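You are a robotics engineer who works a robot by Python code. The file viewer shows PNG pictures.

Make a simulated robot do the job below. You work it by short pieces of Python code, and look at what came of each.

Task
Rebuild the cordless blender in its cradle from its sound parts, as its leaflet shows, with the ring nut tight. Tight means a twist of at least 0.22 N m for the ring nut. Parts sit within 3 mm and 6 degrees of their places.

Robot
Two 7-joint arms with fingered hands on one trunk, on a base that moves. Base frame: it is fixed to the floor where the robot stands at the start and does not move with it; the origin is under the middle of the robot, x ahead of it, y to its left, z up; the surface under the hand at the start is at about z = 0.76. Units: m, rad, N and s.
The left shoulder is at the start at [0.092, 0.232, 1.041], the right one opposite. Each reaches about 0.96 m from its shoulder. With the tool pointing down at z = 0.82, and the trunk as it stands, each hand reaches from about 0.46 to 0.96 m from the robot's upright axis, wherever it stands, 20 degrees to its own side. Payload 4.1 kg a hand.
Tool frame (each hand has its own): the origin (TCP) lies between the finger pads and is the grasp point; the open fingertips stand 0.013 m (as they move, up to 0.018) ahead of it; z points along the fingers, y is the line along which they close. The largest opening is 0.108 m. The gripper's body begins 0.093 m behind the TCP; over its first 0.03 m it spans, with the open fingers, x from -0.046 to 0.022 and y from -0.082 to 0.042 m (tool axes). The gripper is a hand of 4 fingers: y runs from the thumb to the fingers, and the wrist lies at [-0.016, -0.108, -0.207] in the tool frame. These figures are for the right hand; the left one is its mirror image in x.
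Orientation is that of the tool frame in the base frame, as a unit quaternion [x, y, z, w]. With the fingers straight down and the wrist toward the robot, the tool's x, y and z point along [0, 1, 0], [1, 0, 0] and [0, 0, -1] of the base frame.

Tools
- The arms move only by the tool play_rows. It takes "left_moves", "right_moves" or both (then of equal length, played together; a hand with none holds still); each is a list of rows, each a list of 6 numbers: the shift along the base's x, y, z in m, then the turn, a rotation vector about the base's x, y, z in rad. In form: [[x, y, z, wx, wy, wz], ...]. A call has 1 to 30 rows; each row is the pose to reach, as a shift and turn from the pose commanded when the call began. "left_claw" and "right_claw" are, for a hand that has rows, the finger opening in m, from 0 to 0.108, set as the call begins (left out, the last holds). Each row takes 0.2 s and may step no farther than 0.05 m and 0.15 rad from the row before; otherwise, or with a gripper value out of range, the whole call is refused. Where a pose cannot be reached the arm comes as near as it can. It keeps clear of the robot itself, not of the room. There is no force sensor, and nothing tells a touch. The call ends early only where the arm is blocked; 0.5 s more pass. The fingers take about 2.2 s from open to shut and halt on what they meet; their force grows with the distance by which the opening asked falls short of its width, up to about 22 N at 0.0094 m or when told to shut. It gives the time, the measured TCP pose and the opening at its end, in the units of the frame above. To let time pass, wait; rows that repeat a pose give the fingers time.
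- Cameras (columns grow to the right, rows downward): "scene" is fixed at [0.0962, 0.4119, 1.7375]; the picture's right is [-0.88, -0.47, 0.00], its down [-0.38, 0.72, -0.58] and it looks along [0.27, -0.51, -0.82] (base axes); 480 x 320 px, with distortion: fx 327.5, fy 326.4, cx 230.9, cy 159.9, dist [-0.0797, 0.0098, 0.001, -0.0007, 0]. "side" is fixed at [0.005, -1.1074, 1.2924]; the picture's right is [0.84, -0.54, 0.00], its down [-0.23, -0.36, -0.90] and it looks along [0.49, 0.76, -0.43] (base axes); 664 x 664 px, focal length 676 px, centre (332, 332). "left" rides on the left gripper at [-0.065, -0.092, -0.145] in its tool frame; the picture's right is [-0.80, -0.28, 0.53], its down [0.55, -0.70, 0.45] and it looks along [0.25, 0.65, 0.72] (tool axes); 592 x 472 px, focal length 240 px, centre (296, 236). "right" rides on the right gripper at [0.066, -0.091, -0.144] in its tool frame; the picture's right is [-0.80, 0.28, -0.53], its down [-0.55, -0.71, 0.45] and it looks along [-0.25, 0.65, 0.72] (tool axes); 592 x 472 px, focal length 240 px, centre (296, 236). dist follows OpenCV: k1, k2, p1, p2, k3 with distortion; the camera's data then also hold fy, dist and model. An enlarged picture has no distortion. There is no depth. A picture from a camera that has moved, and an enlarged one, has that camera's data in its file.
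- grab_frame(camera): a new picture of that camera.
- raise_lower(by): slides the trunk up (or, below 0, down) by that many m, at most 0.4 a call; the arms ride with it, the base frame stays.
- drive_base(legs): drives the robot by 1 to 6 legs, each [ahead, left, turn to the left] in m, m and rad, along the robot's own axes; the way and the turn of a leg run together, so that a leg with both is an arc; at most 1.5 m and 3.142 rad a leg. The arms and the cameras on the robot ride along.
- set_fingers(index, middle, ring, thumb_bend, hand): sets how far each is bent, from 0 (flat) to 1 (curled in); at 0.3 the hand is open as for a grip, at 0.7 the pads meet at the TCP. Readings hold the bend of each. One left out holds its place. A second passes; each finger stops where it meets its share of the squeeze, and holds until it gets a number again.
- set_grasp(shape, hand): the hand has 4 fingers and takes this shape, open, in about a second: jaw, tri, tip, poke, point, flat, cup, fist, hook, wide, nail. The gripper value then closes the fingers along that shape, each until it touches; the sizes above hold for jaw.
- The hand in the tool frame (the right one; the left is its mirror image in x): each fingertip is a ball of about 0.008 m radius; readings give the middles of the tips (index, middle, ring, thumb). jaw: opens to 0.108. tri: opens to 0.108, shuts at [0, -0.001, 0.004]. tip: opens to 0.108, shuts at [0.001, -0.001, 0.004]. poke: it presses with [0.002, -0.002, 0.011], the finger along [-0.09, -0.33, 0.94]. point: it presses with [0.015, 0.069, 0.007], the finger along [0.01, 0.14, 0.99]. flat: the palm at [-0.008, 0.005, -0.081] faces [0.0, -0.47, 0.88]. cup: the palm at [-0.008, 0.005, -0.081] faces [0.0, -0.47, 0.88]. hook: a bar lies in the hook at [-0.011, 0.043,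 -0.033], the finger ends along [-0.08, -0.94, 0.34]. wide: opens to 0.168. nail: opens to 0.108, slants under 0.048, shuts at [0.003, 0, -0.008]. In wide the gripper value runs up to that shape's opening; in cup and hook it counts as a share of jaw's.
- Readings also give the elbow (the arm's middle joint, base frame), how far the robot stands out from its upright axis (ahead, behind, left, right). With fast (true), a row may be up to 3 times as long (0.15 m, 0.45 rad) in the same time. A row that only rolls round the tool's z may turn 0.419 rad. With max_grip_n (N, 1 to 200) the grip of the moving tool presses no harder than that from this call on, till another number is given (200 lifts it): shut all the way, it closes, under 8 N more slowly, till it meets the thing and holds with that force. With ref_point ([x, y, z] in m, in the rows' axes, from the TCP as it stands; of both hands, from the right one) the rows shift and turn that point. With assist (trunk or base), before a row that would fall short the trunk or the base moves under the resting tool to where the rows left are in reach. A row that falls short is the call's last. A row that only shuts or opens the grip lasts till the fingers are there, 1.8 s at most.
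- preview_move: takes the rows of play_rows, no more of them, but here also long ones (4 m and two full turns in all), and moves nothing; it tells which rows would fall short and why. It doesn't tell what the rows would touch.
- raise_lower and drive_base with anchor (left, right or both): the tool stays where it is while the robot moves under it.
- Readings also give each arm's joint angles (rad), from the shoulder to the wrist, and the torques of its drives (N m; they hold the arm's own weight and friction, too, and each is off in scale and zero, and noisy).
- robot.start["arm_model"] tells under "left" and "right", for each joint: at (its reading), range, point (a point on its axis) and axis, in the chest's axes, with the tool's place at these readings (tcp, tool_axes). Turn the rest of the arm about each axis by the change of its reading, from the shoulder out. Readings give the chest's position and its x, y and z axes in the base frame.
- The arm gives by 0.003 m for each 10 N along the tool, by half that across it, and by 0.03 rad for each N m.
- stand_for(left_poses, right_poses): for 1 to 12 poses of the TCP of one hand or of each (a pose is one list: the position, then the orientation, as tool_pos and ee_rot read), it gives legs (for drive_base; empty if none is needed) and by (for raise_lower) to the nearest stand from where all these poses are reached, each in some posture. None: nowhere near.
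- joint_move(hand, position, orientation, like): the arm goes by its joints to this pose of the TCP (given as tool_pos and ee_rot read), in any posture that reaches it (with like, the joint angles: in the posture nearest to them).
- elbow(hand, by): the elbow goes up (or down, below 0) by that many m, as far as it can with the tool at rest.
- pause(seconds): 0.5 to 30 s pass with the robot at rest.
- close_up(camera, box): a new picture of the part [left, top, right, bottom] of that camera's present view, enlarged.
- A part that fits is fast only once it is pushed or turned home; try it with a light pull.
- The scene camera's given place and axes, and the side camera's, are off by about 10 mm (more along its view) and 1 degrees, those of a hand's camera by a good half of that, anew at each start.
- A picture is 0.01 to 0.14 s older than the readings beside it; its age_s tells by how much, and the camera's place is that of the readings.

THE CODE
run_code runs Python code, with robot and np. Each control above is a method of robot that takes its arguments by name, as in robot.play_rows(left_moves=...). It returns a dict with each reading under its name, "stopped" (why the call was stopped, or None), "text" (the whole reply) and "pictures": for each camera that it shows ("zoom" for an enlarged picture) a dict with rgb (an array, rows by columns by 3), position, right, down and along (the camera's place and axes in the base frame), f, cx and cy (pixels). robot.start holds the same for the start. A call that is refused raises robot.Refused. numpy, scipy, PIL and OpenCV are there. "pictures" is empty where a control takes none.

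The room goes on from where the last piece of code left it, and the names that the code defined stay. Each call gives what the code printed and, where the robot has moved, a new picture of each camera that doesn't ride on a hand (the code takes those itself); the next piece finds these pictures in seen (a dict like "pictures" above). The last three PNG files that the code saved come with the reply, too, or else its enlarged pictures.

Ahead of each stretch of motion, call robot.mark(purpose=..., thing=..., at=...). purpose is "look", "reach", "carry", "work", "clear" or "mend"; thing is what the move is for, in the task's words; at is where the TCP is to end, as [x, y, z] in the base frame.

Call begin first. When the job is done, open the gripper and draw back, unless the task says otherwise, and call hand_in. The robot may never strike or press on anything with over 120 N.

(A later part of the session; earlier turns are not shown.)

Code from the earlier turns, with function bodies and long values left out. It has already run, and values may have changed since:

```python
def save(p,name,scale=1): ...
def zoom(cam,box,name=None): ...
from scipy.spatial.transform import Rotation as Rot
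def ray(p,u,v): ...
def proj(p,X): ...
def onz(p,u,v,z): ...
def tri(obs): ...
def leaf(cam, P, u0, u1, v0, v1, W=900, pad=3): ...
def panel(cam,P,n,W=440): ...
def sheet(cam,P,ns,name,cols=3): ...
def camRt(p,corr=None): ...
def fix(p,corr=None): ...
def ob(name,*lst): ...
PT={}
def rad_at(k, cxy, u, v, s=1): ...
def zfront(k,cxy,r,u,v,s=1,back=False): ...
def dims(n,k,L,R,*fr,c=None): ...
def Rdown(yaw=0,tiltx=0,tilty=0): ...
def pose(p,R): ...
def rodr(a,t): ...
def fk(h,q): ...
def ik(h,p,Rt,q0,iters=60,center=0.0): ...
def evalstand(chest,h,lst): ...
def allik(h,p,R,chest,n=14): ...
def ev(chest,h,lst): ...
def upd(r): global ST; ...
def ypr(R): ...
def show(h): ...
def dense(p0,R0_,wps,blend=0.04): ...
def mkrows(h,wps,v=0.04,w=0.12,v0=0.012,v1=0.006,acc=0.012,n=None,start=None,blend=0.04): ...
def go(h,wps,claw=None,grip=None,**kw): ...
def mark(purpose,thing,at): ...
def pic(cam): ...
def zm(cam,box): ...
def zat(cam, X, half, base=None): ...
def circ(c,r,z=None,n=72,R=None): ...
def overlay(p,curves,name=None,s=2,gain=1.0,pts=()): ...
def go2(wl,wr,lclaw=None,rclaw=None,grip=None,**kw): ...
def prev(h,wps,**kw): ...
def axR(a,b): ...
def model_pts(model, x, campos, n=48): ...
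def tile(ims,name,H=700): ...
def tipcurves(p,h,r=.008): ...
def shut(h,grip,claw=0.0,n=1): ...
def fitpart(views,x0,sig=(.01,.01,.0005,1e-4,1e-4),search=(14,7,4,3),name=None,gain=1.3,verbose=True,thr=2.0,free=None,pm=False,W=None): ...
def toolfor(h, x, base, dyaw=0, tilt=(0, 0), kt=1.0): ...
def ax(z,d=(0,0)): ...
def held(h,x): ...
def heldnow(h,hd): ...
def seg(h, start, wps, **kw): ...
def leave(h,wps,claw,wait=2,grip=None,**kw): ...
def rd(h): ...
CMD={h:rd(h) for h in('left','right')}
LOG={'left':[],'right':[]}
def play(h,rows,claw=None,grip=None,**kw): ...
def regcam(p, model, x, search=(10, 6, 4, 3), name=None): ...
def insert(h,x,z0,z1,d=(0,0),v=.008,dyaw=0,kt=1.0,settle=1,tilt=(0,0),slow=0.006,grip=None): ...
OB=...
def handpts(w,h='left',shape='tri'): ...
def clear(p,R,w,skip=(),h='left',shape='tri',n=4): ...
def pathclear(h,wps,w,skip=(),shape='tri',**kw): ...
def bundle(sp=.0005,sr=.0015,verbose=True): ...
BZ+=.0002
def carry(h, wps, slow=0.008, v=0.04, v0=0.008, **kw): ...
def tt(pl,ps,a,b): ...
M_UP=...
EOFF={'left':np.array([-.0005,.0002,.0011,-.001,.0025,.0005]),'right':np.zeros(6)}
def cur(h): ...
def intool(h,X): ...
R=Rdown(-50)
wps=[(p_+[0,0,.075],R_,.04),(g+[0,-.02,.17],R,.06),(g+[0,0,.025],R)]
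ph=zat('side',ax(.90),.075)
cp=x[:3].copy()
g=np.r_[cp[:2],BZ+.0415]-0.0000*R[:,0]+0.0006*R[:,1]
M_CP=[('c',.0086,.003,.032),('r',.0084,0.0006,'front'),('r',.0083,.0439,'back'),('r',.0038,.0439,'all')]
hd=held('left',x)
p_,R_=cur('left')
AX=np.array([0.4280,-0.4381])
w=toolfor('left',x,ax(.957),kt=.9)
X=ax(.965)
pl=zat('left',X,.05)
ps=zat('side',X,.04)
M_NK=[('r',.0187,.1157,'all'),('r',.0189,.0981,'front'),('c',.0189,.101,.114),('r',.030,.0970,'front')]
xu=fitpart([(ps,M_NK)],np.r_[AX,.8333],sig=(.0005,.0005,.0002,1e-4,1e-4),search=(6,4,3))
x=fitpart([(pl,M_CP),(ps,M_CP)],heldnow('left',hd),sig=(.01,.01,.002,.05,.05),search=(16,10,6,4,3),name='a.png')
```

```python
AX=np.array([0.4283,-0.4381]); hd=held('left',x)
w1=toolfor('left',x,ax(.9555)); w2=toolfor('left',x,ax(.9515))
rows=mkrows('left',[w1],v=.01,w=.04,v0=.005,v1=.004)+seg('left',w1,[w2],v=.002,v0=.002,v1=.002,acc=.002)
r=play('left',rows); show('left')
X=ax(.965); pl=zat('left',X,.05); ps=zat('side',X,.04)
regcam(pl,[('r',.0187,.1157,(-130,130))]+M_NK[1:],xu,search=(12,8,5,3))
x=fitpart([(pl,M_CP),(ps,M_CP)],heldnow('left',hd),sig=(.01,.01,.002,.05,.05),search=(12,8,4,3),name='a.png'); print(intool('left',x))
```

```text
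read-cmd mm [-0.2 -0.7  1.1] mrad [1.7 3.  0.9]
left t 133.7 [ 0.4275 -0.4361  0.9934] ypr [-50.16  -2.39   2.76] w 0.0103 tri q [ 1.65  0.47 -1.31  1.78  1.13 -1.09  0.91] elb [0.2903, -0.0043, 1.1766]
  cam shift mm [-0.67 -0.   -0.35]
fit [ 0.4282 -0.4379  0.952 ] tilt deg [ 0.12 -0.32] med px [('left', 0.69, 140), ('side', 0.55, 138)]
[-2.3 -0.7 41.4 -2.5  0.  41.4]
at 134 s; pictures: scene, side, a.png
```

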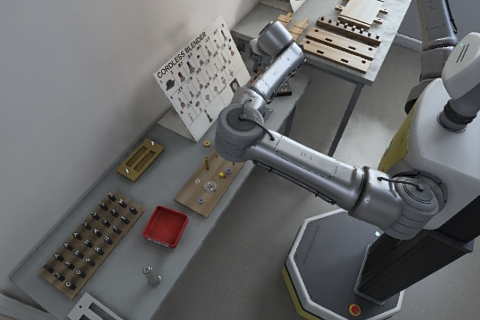

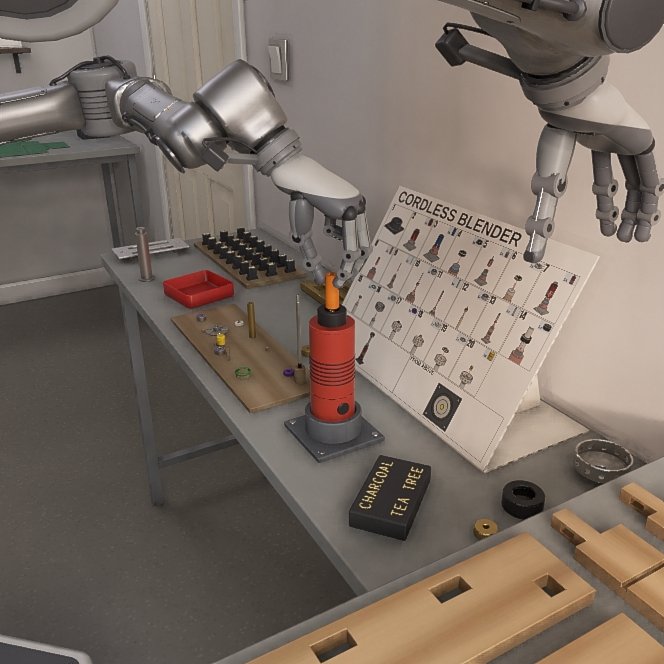

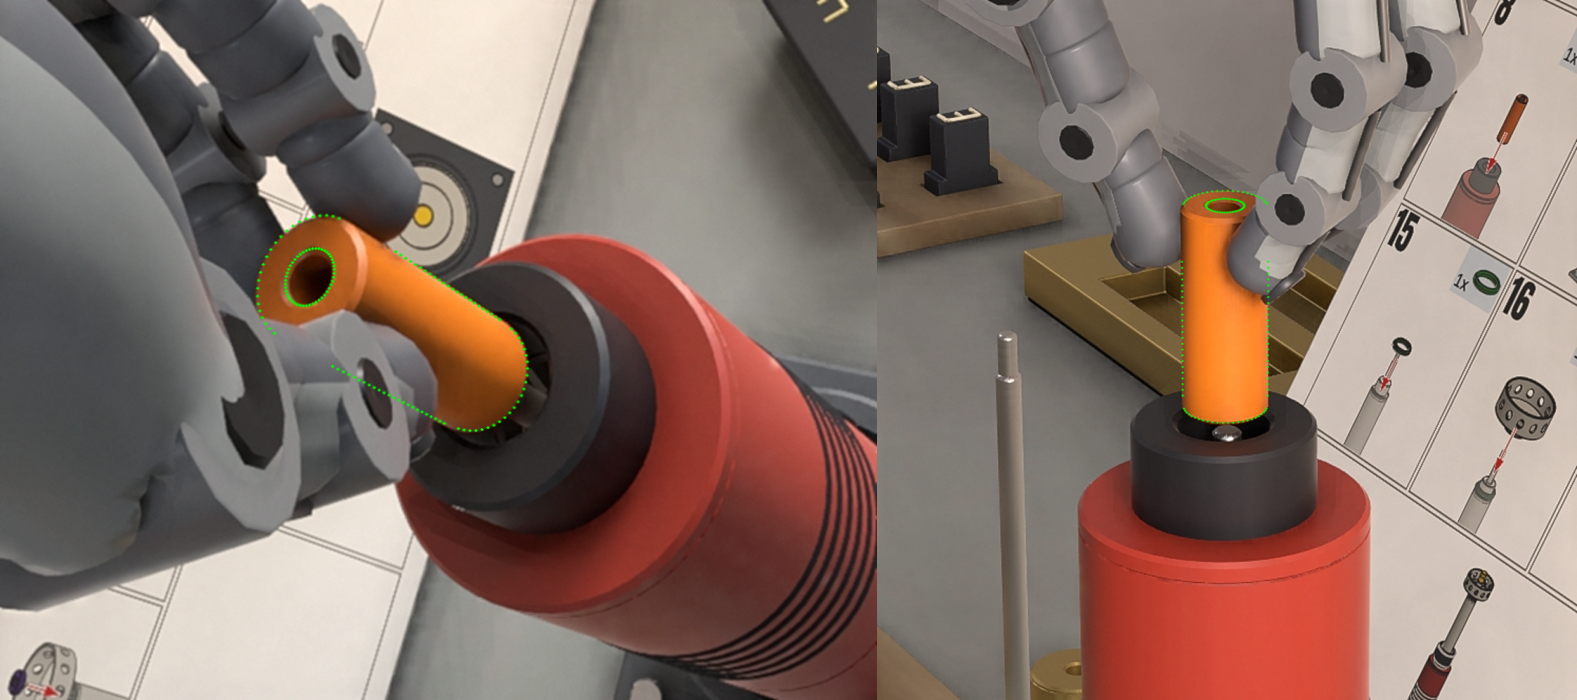

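```python
hd=held('left',x)
r=insert('left',x,.9505,.9235,d=(.0002,0),kt=0,settle=0,slow=.010,v=.005)
X=ax(.955); pl=zat('left',X,.05); ps=zat('side',X,.04)
regcam(pl,[('r',.0187,.1157,(-100,100))]+M_NK[1:],xu,search=(12,8,5,3))
M_CT=[('c',.0086,.029,.035),('r',.0083,.0439,'all'),('r',.0038,.0439,'all')]
x=fitpart([(pl,M_CT),(ps,M_CT)],heldnow('left',hd),sig=(.003,.003,.003,.01,.01),search=(14,8,4,3),name='a.png'); print(intool('left',x))
```

```text
read-cmd mm [-0.5 -0.1  1.9] mrad [3.6 3.7 0.3]
left t 136.6 [ 0.4278 -0.4364  0.9649] ypr [-50.16  -2.39   2.76] w 0.0108 tri q [ 1.61  0.45 -1.33  1.79  1.07 -1.07  0.92] elb [0.2916, -0.0053, 1.1545]
  rows 12 torq [31.03, 12.23, 6.29, 0.77, -1.97, 1.1, -0.41]
  cam shift mm [-0.14 -0.26 -0.2 ]
fit [ 0.4286 -0.4378  0.9239] tilt deg [ 0.25 -0.2 ] med px [('left', 1.18, 104), ('side', 1.53, 96)]
[-2.2 -0.2 41.8 -2.2 -0.1 41. ]
at 137 s; pictures: scene, side, a.png
```

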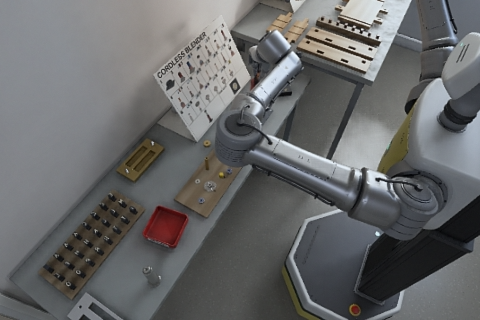

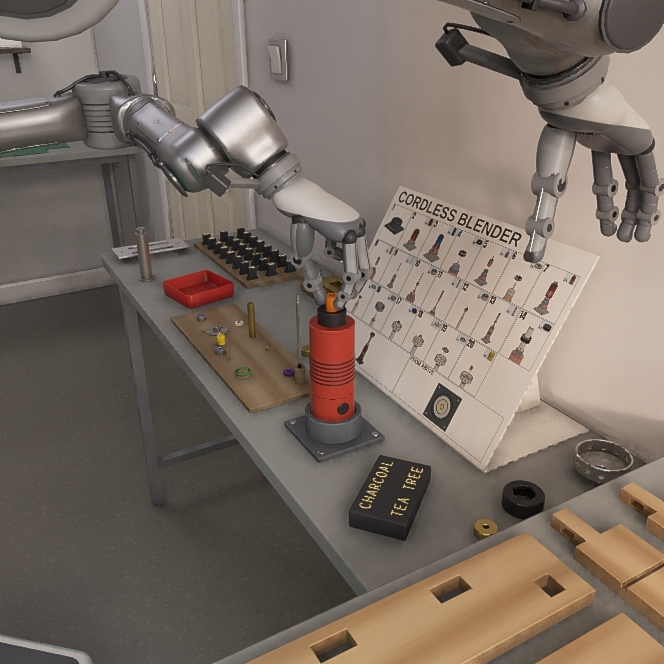

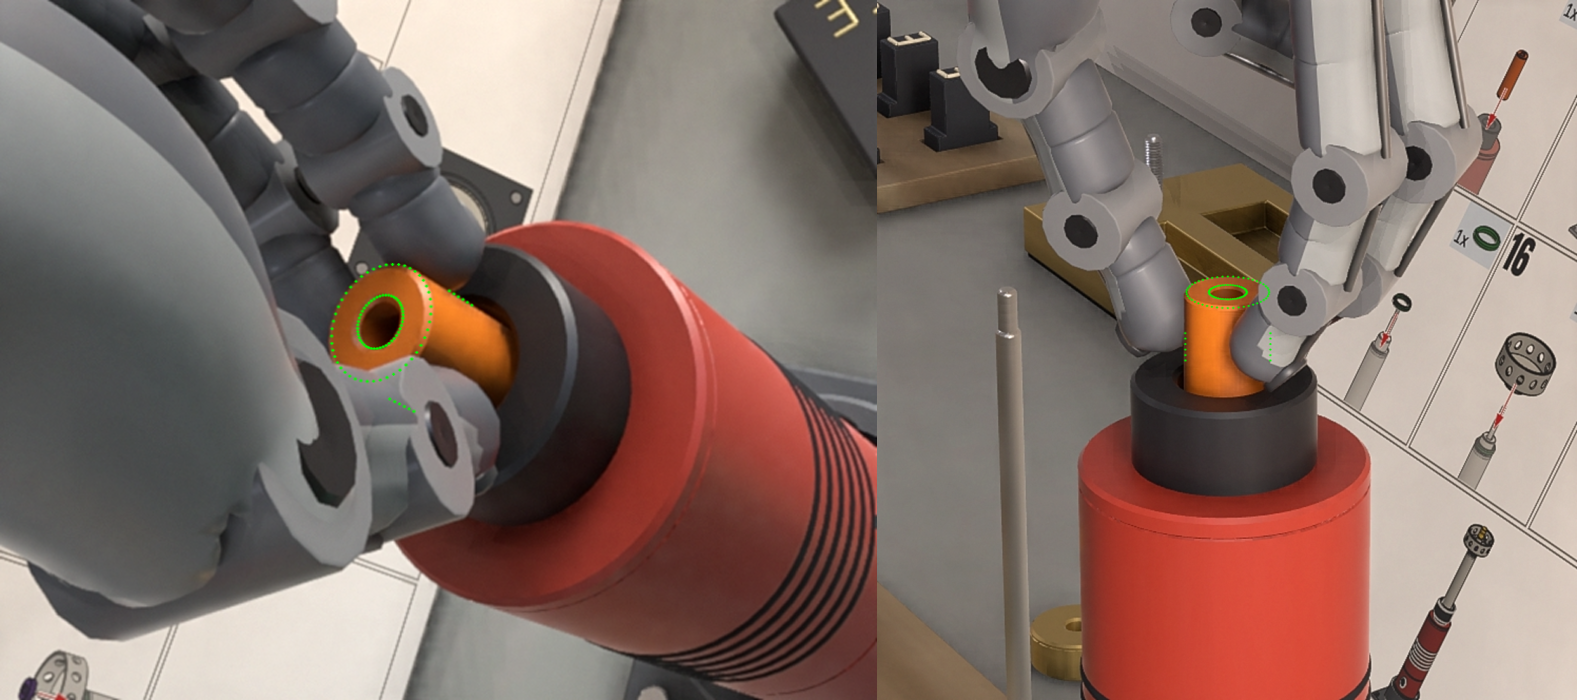

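```python
OB['coupin']=(AX,.0086,.968); xc=x.copy()
sf=np.r_[PT['shaft'][:2],.9149]; p_,R_=cur('left'); R=Rdown(-50)
g=sf+[0,0,-.020]+0.0008*R[:,0]
wps=[(p_+[0,0,.045],R_,.025),(g+[0,0,.105],R,.035),(g+[0,0,.048],R)]
mark('reach','drive shaft',g)
r=leave('left',wps,.036,v0=.005,v1=.004,v=.035)
r=upd(robot.set_grasp(shape='tip',hand='left')); print(r['left_fingertips'])
M_SH=[('c',.00275,-.108,-.012),('c',.0021,-.008,-.002),('r',.0021,-.0004,'back'),('r',.00275,-.1130,'front')]
X=sf-[0,0,.05]; pl=zat('left',X,.06); ps=zat('side',X,.075)
x=fitpart([(pl,M_SH),(ps,M_SH)],sf,sig=(.01,.01,.001,.02,.02),search=(10,6,4,3),name='a.png',free=(.0003,.0005),pm=True); print(intool('left',x))
ph=zat('side',ax(.955),.04); xc=fitpart([(ph,M_CT)],xc,sig=(.001,.001,.001,.01,.01),search=(8,4,3),name='b.png')
```

```text
read-cmd mm [-0.4 -1.3  0.6] mrad [ 5.4  2.7 -1.6]
left t 140.4 [ 0.4549 -0.2994  0.9429] ypr [-50.  -0.  -0.] w 0.0368 tri q [ 1.48  0.74 -1.3   1.92  1.18 -1.    0.72] elb [0.2651, 0.1124, 1.1429]
[[-0.0015, 0.061, 0.0037], [0.0099, -0.0036, -0.0464], [0.0273, -0.0084, -0.0608], [0.0066, -0.0604, 0.002]]
fit [ 0.4541 -0.2999  0.9143] tilt deg [-0.25 -0.07] med px [('left', 0.31, 118), ('side', 0.3, 120)]
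[('c', 0.0029, -0.108, -0.012), ('c', 0.0022, -0.008, -0.002), ('r', 0.0019, -0.0008, 'back'), ('r', 0.0025, -0.1127, 'front')]
[-1.2 -0.9 27.6 -0.9 -0.2 28.6]
fit [ 0.4281 -0.4377  0.9233] tilt deg [ 0.29 -0.11] med px [('side', 0.91, 108)]
at 144 s; pictures: scene, side, a.png, b.png
```

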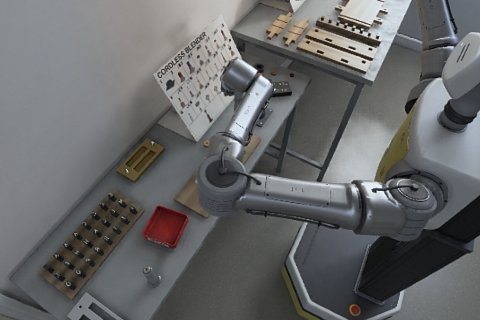

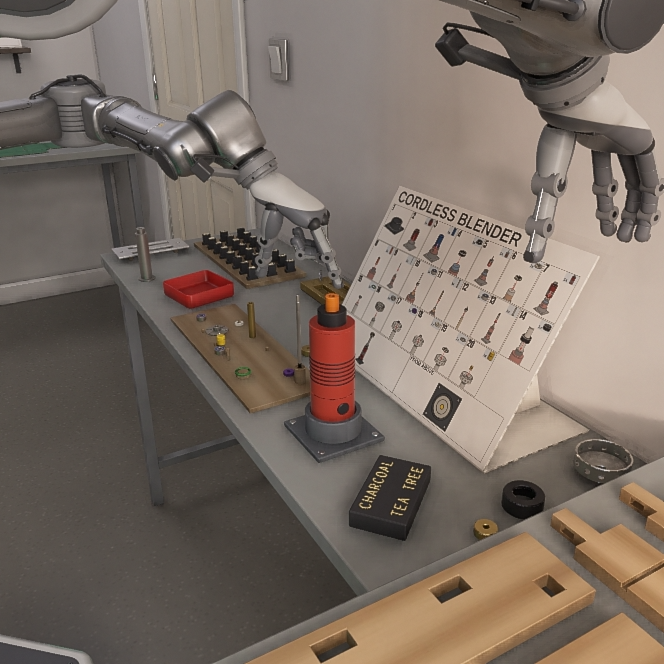

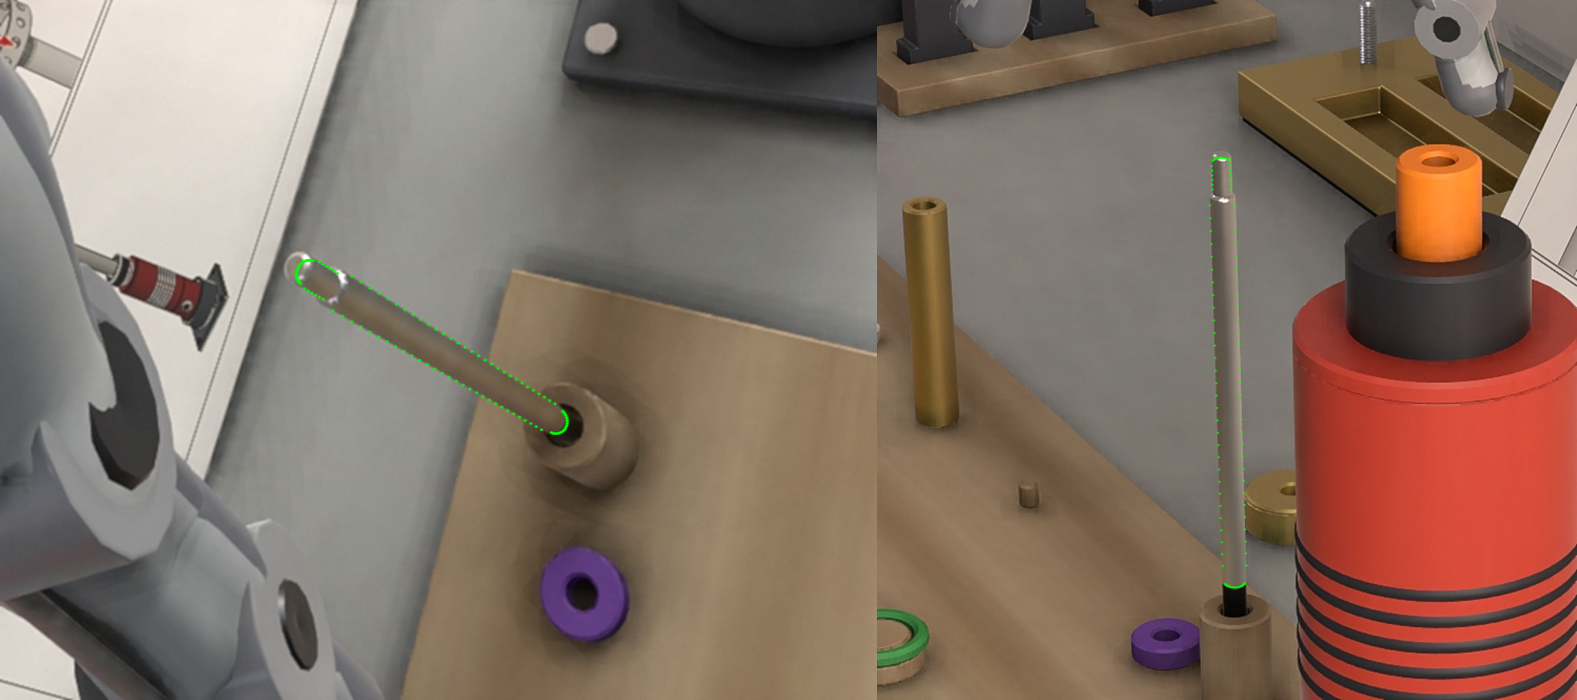

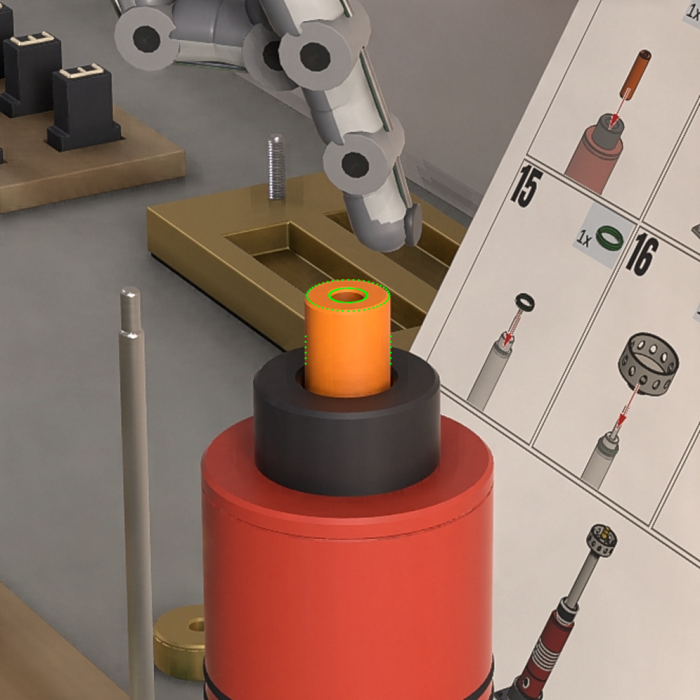

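```python
sfx=x.copy(); g=np.r_[x[:2]+x[3:5]*-.024,.9149-.020]+0.0008*R[:,0]
r=go('left',[(g,R)],v=.008,v0=.006,v1=.003,claw=.016); print(r['left_fingertips'])
M_SH=[('c',.0029,-.108,-.035),('c',.0022,-.008,-.002),('r',.0021,0,'back'),('r',.0027,-.1130,'front')]
X=sf-[0,0,.035]; pl=zat('left',X,.04); ps=zat('side',X,.05)
x=fitpart([(pl,M_SH),(ps,M_SH)],sfx,sig=(.01,.01,.001,.02,.02),search=(10,6,4,3),name='a.png'); print(intool('left',x[:3]-.024*np.r_[x[3:5],1]))
```

```text
read-cmd mm [ 0.4 -0.8  1.5] mrad [ 4.1  0.1 -1.6]
left t 148.3 [ 0.4548 -0.2993  0.8949] ypr [-50.   0.   0.] w 0.0213 tip q [ 1.42  0.72 -1.35  1.91  1.09 -0.95  0.75] elb [0.2677, 0.1119, 1.115]
[[0.0004, 0.0158, 0.0052], [0.0099, -0.0041, -0.0507], [0.0273, -0.0084, -0.0608], [0.0011, -0.0208, 0.0026]]
fit [ 0.4542 -0.2997  0.9146] tilt deg [-0.2  -0.05] med px [('left', 0.26, 109), ('side', 0.48, 120)]
[-0.7 -1.4  4.7 -0.6 -0.1  4.3]
at 148 s; pictures: scene, side, a.png
```

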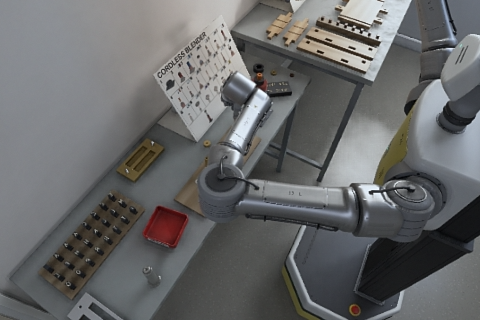

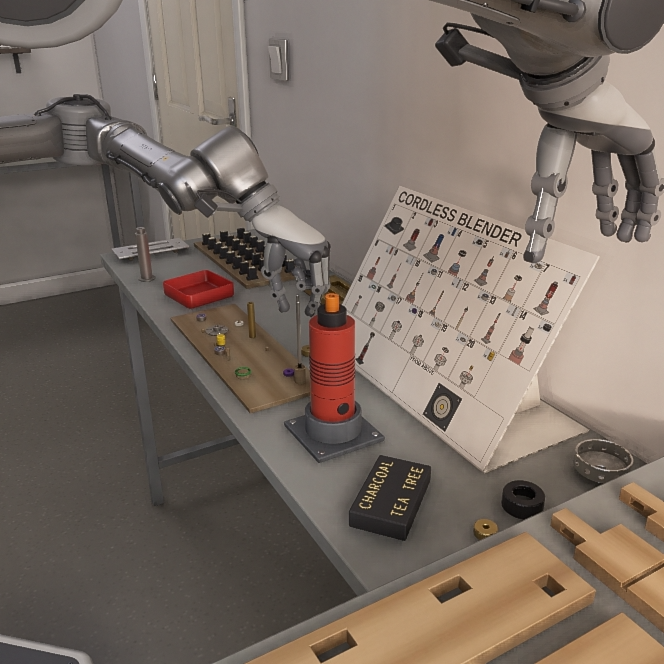

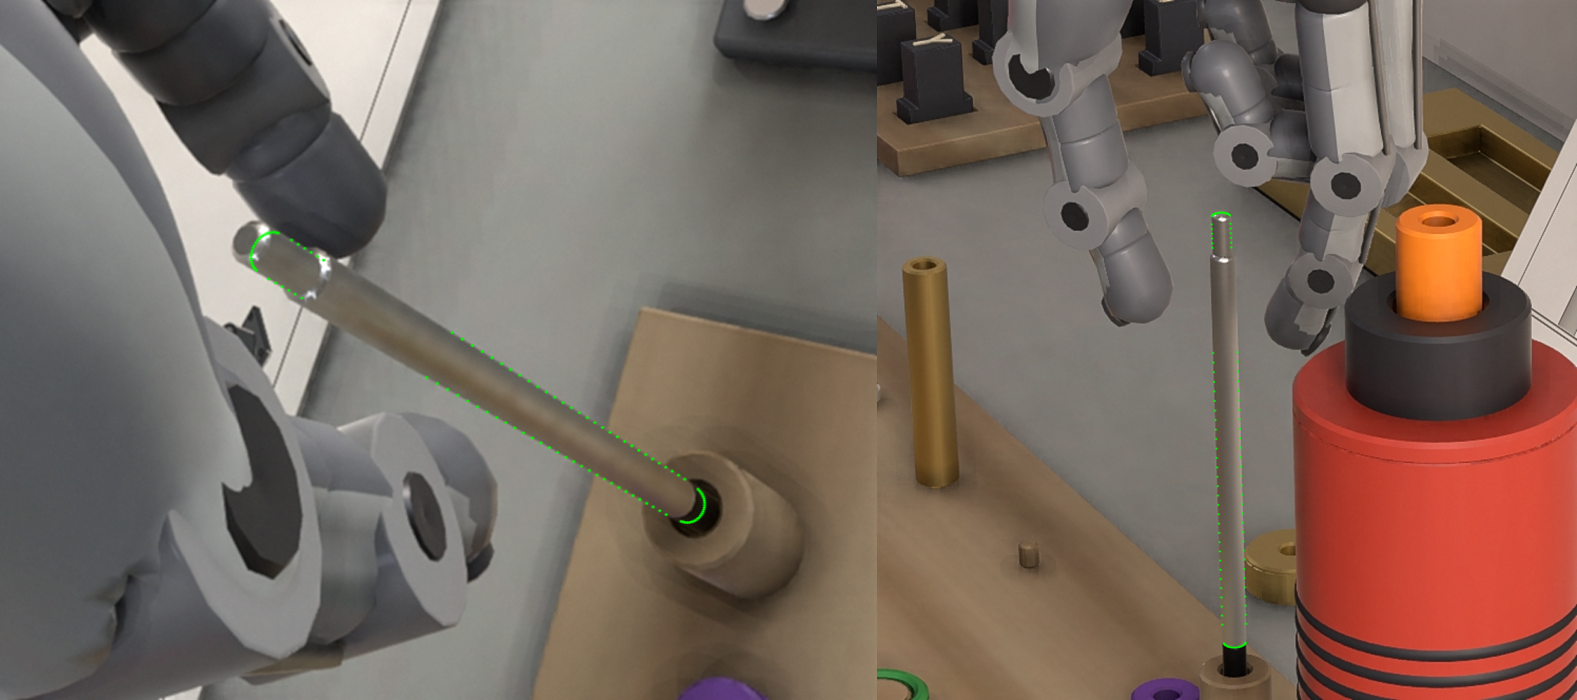

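```python
dd=list(-0.0009*R[:,0]+0.0008*R[:,1])+[0,0,0]
r=play('left',[dd]*8,claw=0.0,grip=10); show('left'); print(r['left_fingertips'],r['left_bend'])
pl=zat('left',X,.04); ps=zat('side',X,.05)
x=fitpart([(pl,M_SH),(ps,M_SH)],x,sig=(.01,.01,.001,.04,.04),search=(14,8,4,3),name='a.png'); print(intool('left',x[:3]-.024*np.r_[x[3:5],1]))
```

```text
read-cmd mm [ 0.1 -1.4  0.5] mrad [ 4.1  0.1 -1.6]
left t 150.2 [ 0.4546 -0.3005  0.8949] ypr [-50.   0.   0.] w 0.0001 tip q [ 1.42  0.72 -1.35  1.91  1.09 -0.96  0.75] elb [0.2677, 0.1119, 1.115]
[[-0.0021, 0.0037, 0.0043], [0.0086, -0.0034, -0.0596], [0.0266, -0.0063, -0.0671], [0.0001, -0.0129, 0.0036]] [0.69, 0.99, 1.0, 0.67]
fit [ 0.4523 -0.2983  0.9144] tilt deg [-0.94 -0.09] med px [('left', 1.87, 106), ('side', 0.59, 120)]
[ 0.5 -4.5  3.9  0.  -3.   4.5]
at 150 s; pictures: scene, side, a.png
```

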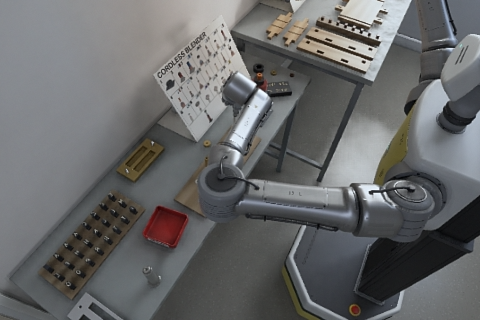

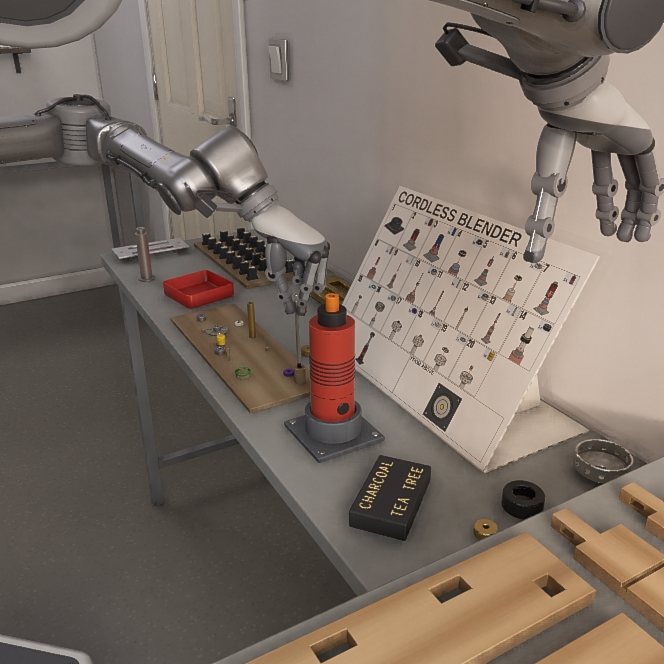

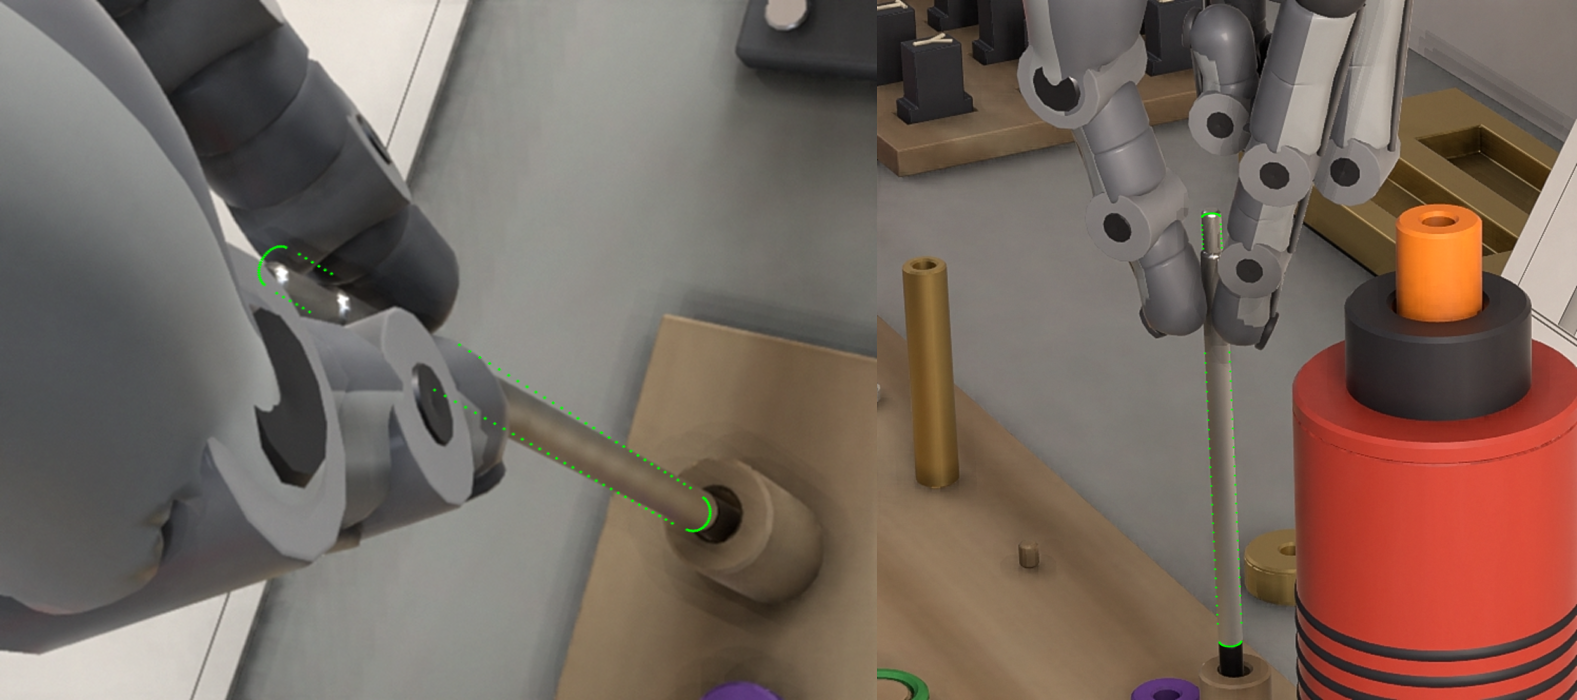

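```python
hd=held('left',x); p_,R_=cur('left')
mark('carry','drive shaft',ax(1.072))
r=go('left',[(p_+[.0015,-.001,.025],R_,.01),(p_+[.0015,-.001,.06],R_)],v=.014,v0=.003,v1=.008); print(r['left_fingertips'])
X=heldnow('left',hd)[:3]-[0,0,.08]; pl=zat('left',X,.07); ps=zat('side',X,.085)
x=fitpart([(pl,M_SH[:1]+M_SH[3:]),(ps,M_SH)],heldnow('left',hd),sig=(.01,.01,.004,.06,.06),search=(20,12,6,4,3),name='a.png'); print(intool('left',x[:3]-.024*np.r_[x[3:5],1]))
```

```text
read-cmd mm [-0.5 -0.4  2.5] mrad [ 4.1  0.1 -1.6]
left t 151.6 [ 0.4561 -0.3015  0.9549] ypr [-50.   0.   0.] w 0.0001 tip q [ 1.52  0.75 -1.31  1.91  1.23 -1.    0.72] elb [0.2686, 0.1138, 1.1551]
[[-0.0021, 0.0037, 0.0043], [0.0092, -0.0033, -0.0609], [0.0268, -0.0061, -0.0688], [0.0001, -0.0129, 0.0037]]
fit [ 0.4551 -0.2982  0.9734] tilt deg [-1.36 -2.29] med px [('left', 0.48, 84), ('side', 0.47, 120)]
[ 2.8 -3.9  6.9  2.4 -3.5  5.5]
at 152 s; pictures: scene, side, a.png
```

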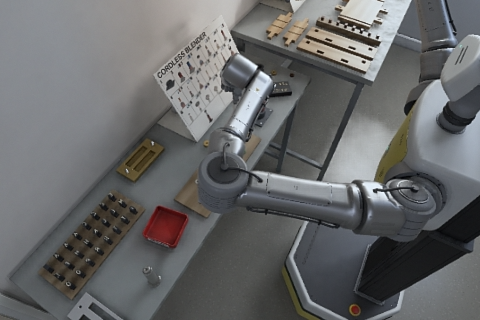

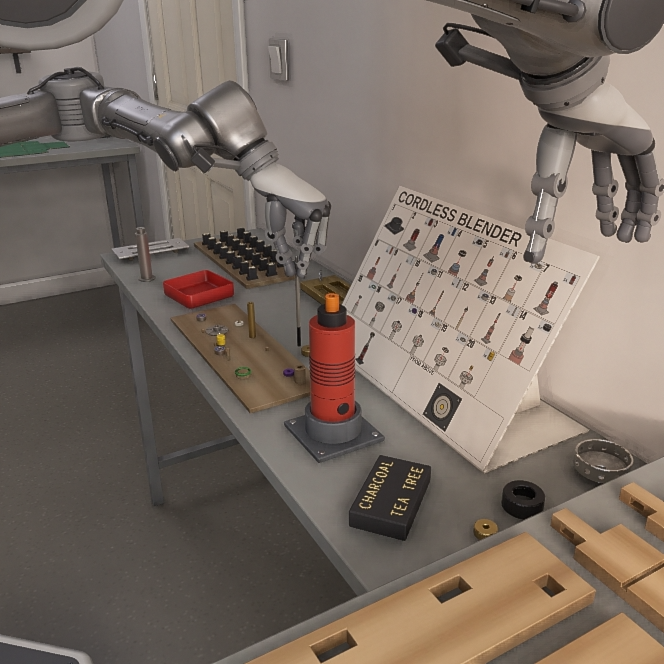

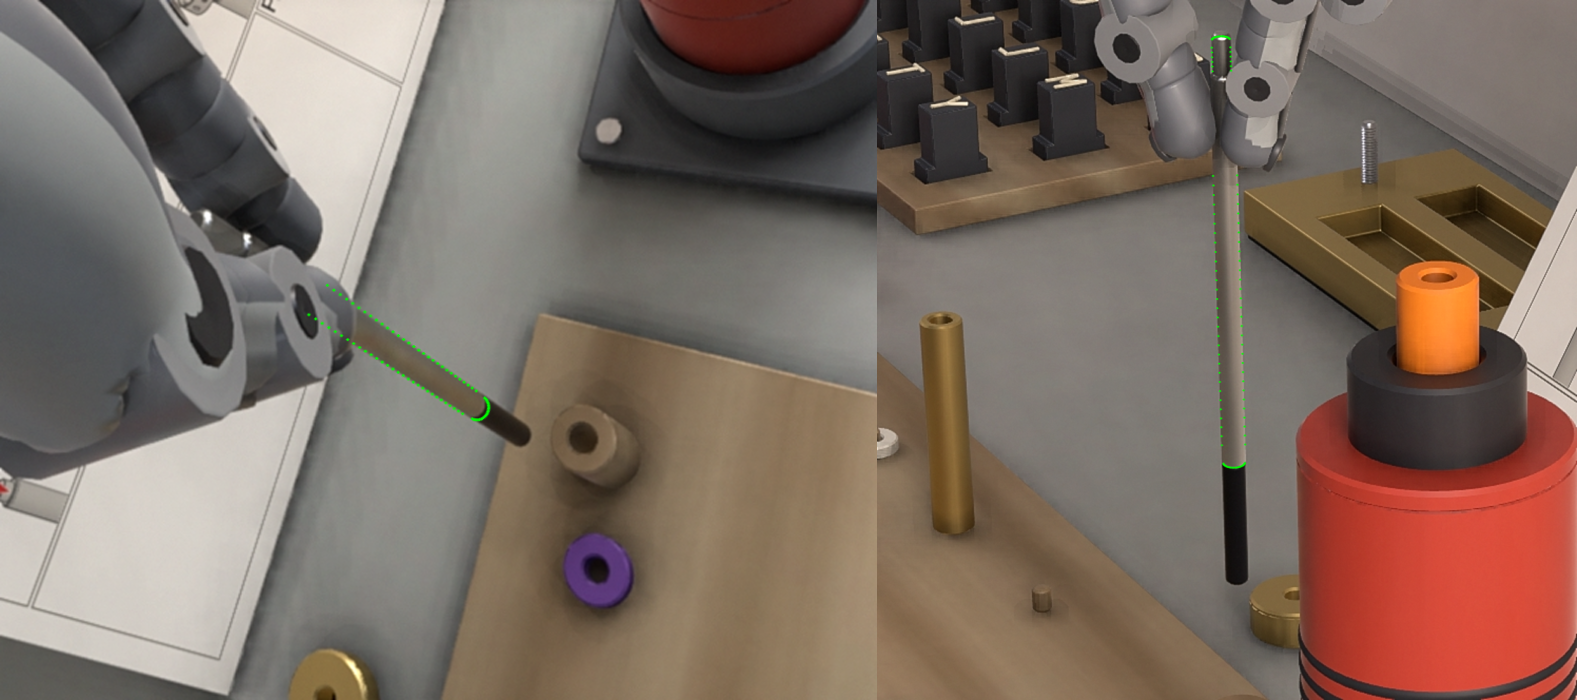

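```python
M_SB=[('c',.00275,.003,.030),('r',.0027,.033,'front'),('c',.0029,.036,.075),('r',.0025,0.0003,'front')]
M_SBs=M_SB+[('c',.0029,.076,.108),('c',.0022,.138,.144),('r',.0021,.146,'back')]
x0=np.r_[x[:3]-.146*np.r_[x[3:5],1],x[3:5]]
x=fitpart([(pl,M_SB),(ps,M_SBs)],x0,sig=(.004,.004,.002,.03,.03),search=(8,5,3),free=(.0002,.0004),pm=True)
OB.pop('shaft'); hd=held('left',x); p_,R_=cur('left'); AX=np.array([0.4284,-0.4379])
w=toolfor('left',x,ax(.9755))
r=carry('left',[(p_+[0,0,.165],R_,.05),(w[0]+[0,0,.022],w[1],.02),w],v=.032,v0=.008,slow=.006); print(r['left_fingertips'])
X=ax(1.00); pl=zat('left',X,.055); ps=zat('side',ax(1.04),.10); ps2=zat('side',ax(.98),.03)
regcam(pl,[('r',.0187,.1157,(-130,130))]+M_NK[1:]+[('r',.0083,.1339,'all')],xu,search=(12,8,5,3))
x=fitpart([(pl,M_SB),(ps,M_SBs),(ps2,M_SB)],heldnow('left',hd),sig=(.01,.01,.002,.05,.05),search=(20,12,6,4,3),name='a.png'); print(intool('left',x[:3]+.122*np.r_[x[3:5],1]))
xc=fitpart([(pl,M_CT),(ps2,M_CT)],xc,sig=(.001,.001,.0005,.002,.002),search=(8,4,3),name='b.png')
```

```text
fit [ 0.4583 -0.2927  0.8273] tilt deg [-1.12 -2.04] med px [('left', 0.25, 152), ('side', 0.26, 240)]
[('c', 0.0028, 0.003, 0.03), ('r', 0.0027, 0.0333, 'front'), ('c', 0.0029, 0.036, 0.075), ('r', 0.0025, 0.0001, 'front'), ('c', 0.003, 0.076, 0.108), ('c', 0.0022, 0.138, 0.144), ('r', 0.0021, 0.1459, 'back')]
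  read-cmd mm [-0.2 -0.9  1.2] mrad [-0.8  4.1 -3.6]
left t 155.7 [ 0.4287 -0.4422  1.1033] ypr [-49.98  -0.85  -2.17] w 0.0001 tip q [ 1.83  0.5  -1.21  1.64  1.47 -1.12  0.76] elb [0.2752, -0.0182, 1.2475]
[[-0.0022, 0.0037, 0.0047], [0.0092, -0.0033, -0.0609], [0.0268, -0.0047, -0.0687], [-0.0004, -0.0137, 0.0028]]
  cam shift mm [ 0.39 -0.6  -0.67]
fit [ 0.4267 -0.439   0.9774] tilt deg [0.23 0.15] med px [('left', 0.49, 152), ('side', 0.32, 238), ('side', 0.47, 150)]
[ 1.7 -4.8  3.9  1.2 -3.7  3.8]
fit [ 0.428  -0.4378  0.9233] tilt deg [ 0.29 -0.11] med px [('left', 0.53, 96), ('side', 0.83, 108)]
at 156 s; pictures: scene, side, a.png, b.png
```

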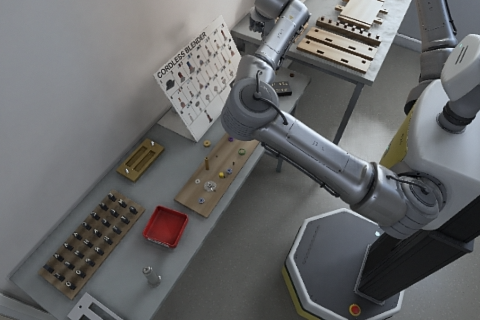

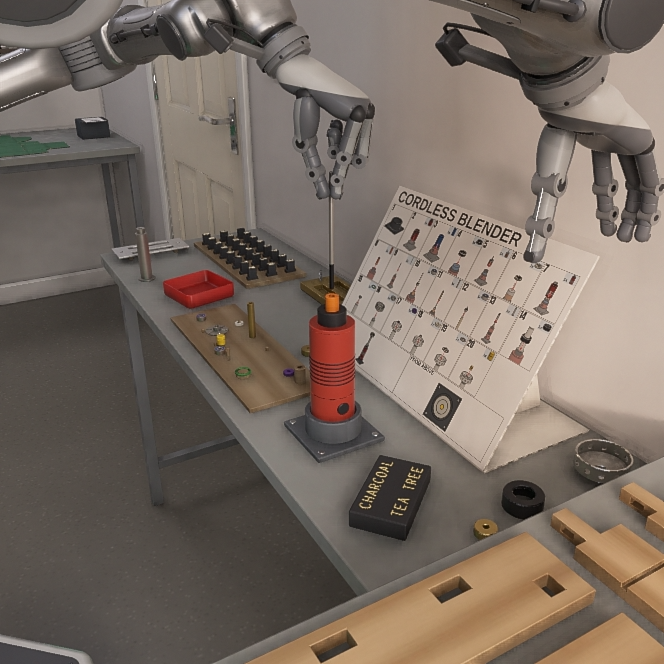

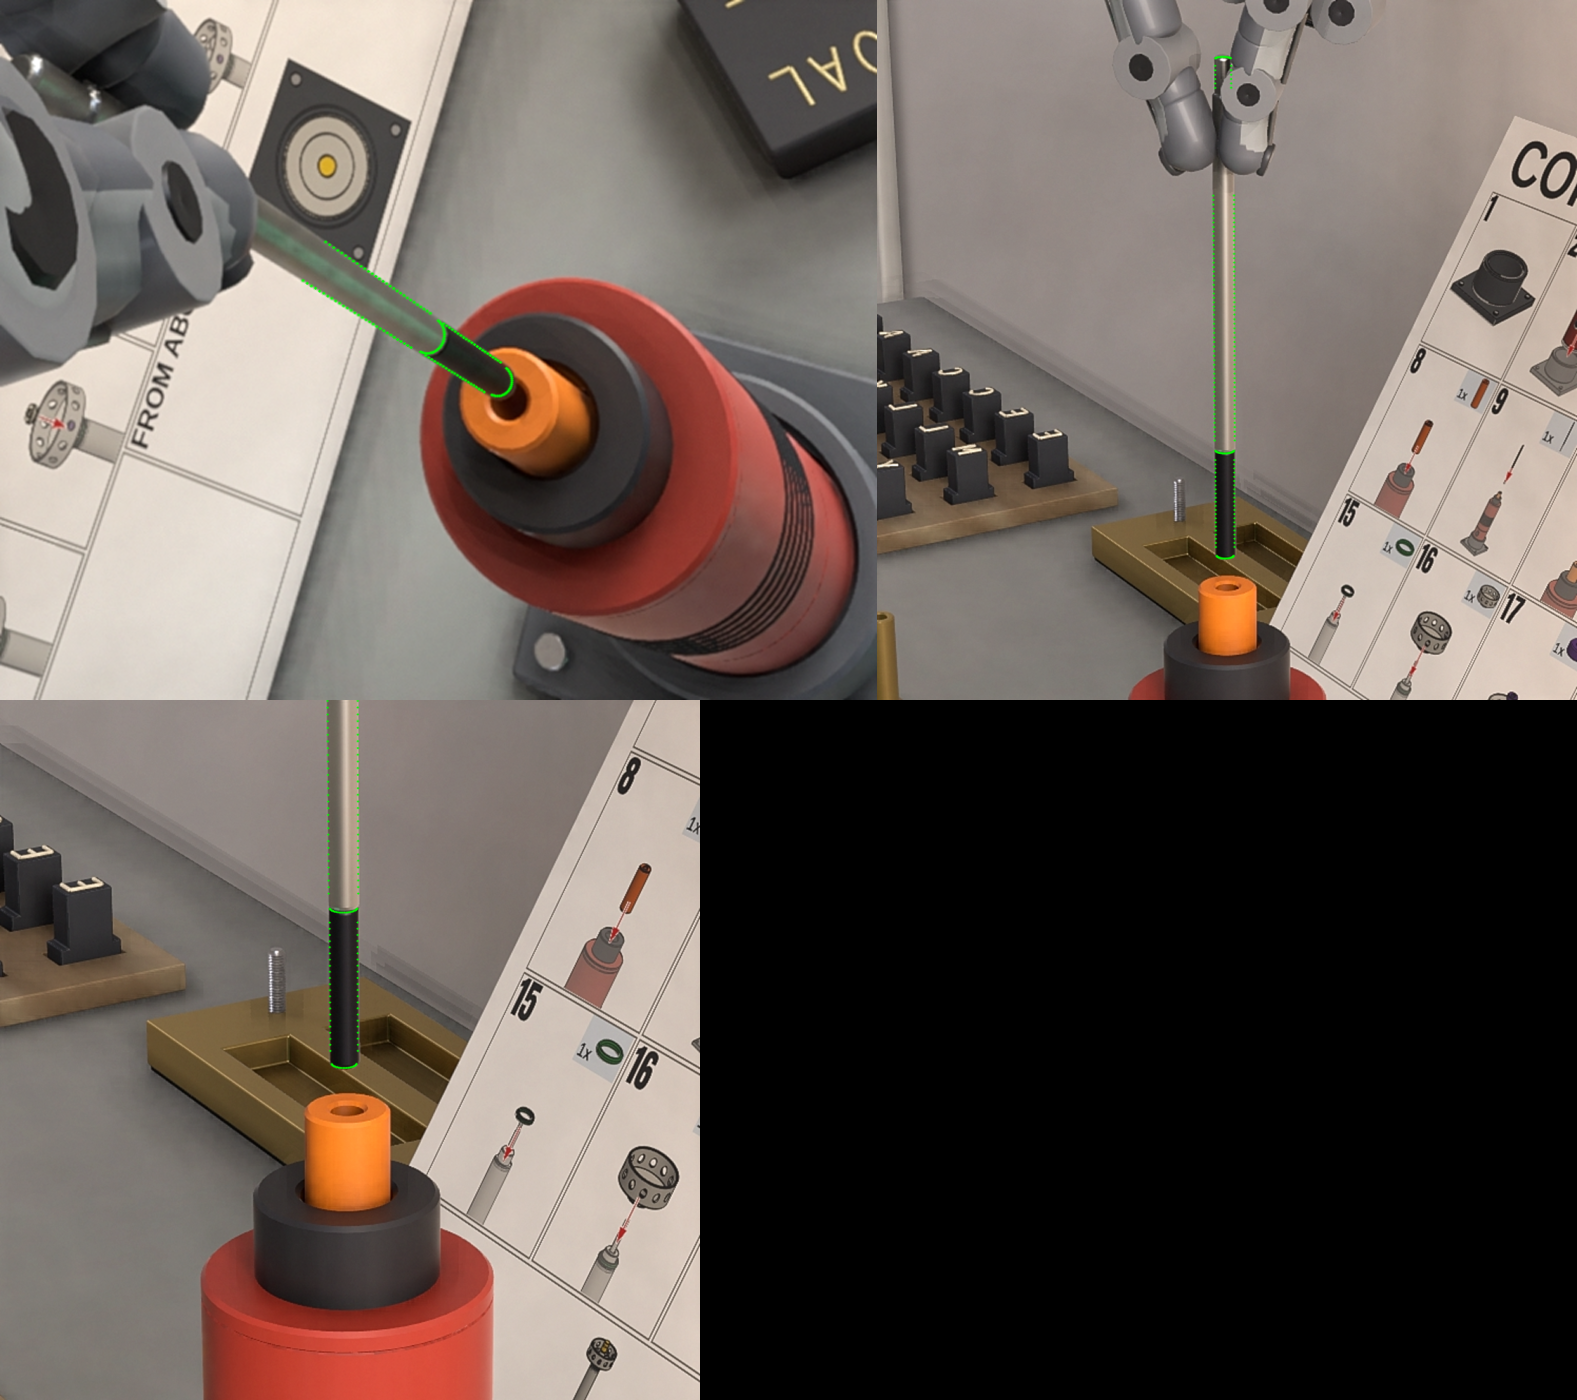

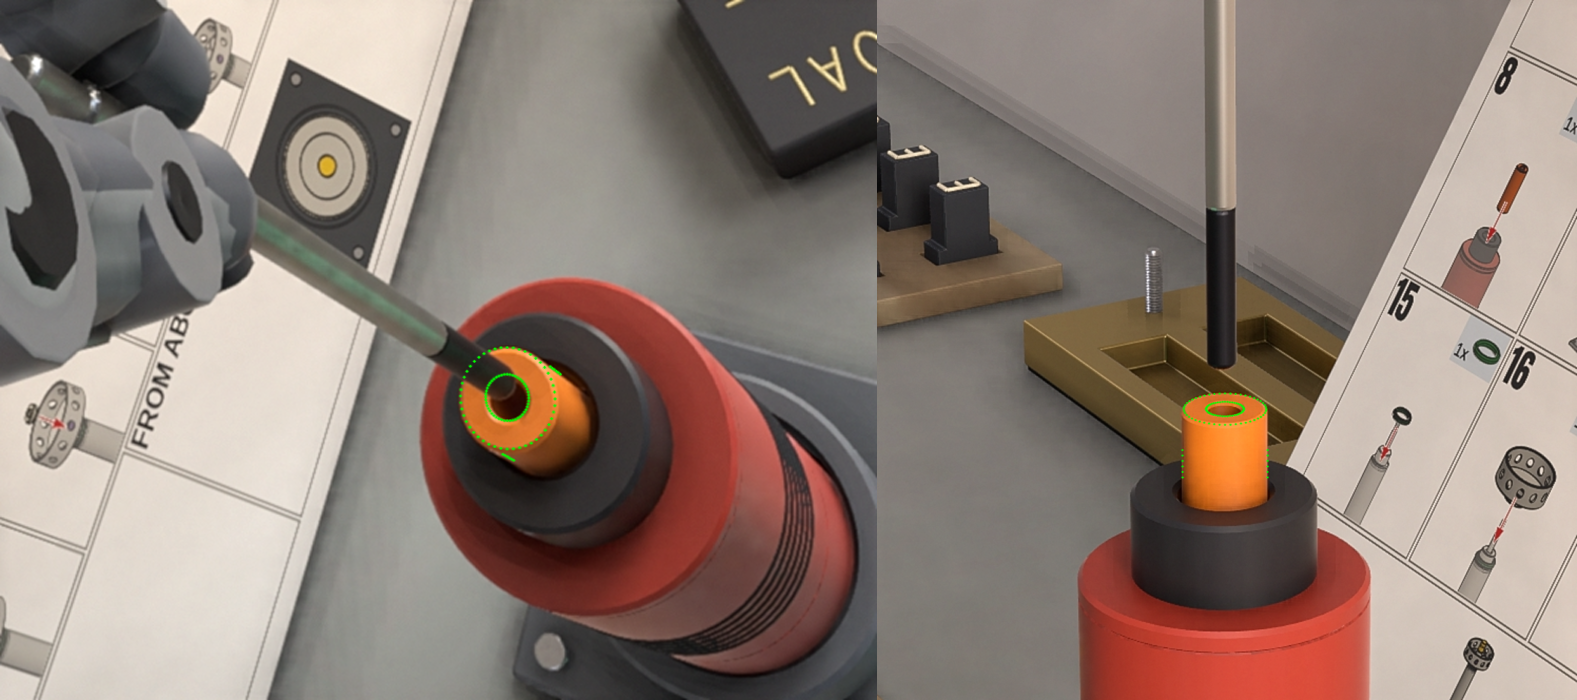

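```python
AX=np.array([0.4282,-0.4379]); hd=held('left',x)
r=insert('left',x,.9765,.9700,kt=0,settle=0)
pl=zat('left',X,.055); ps=zat('side',ax(1.04),.10); ps2=zat('side',ax(.98),.03)
regcam(pl,[('r',.0187,.1157,(-130,130))]+M_NK[1:]+[('r',.0083,.1339,'all')],xu,search=(12,8,5,3))
x=fitpart([(pl,M_SB),(ps,M_SBs),(ps2,M_SB)],heldnow('left',hd),sig=(.01,.01,.002,.05,.05),search=(10,6,4,3))
tile([overlay(p,[model_pts(M_SB,x,fix(p)['position'])[0]]) for p in (pl,ps2)],'a.png')
```

```text
read-cmd mm [-1.  -0.1  1.4] mrad [-0.8  4.1 -3.6]
left t 156.9 [ 0.4302 -0.4411  1.0959] ypr [-49.98  -0.85  -2.17] w 0.0001 tip q [ 1.82  0.5  -1.21  1.65  1.46 -1.12  0.77] elb [0.2742, -0.0117, 1.2447]
  rows 5 torq [31.78, 12.15, 6.19, -1.19, -1.72, 1.38, -0.39]
  cam shift mm [-0.6  -0.39 -0.74]
fit [ 0.4275 -0.4368  0.9693] tilt deg [0.47 0.02] med px [('left', 0.42, 152), ('side', 0.42, 238), ('side', 0.51, 152)]
at 157 s; pictures: scene, side, a.png
```

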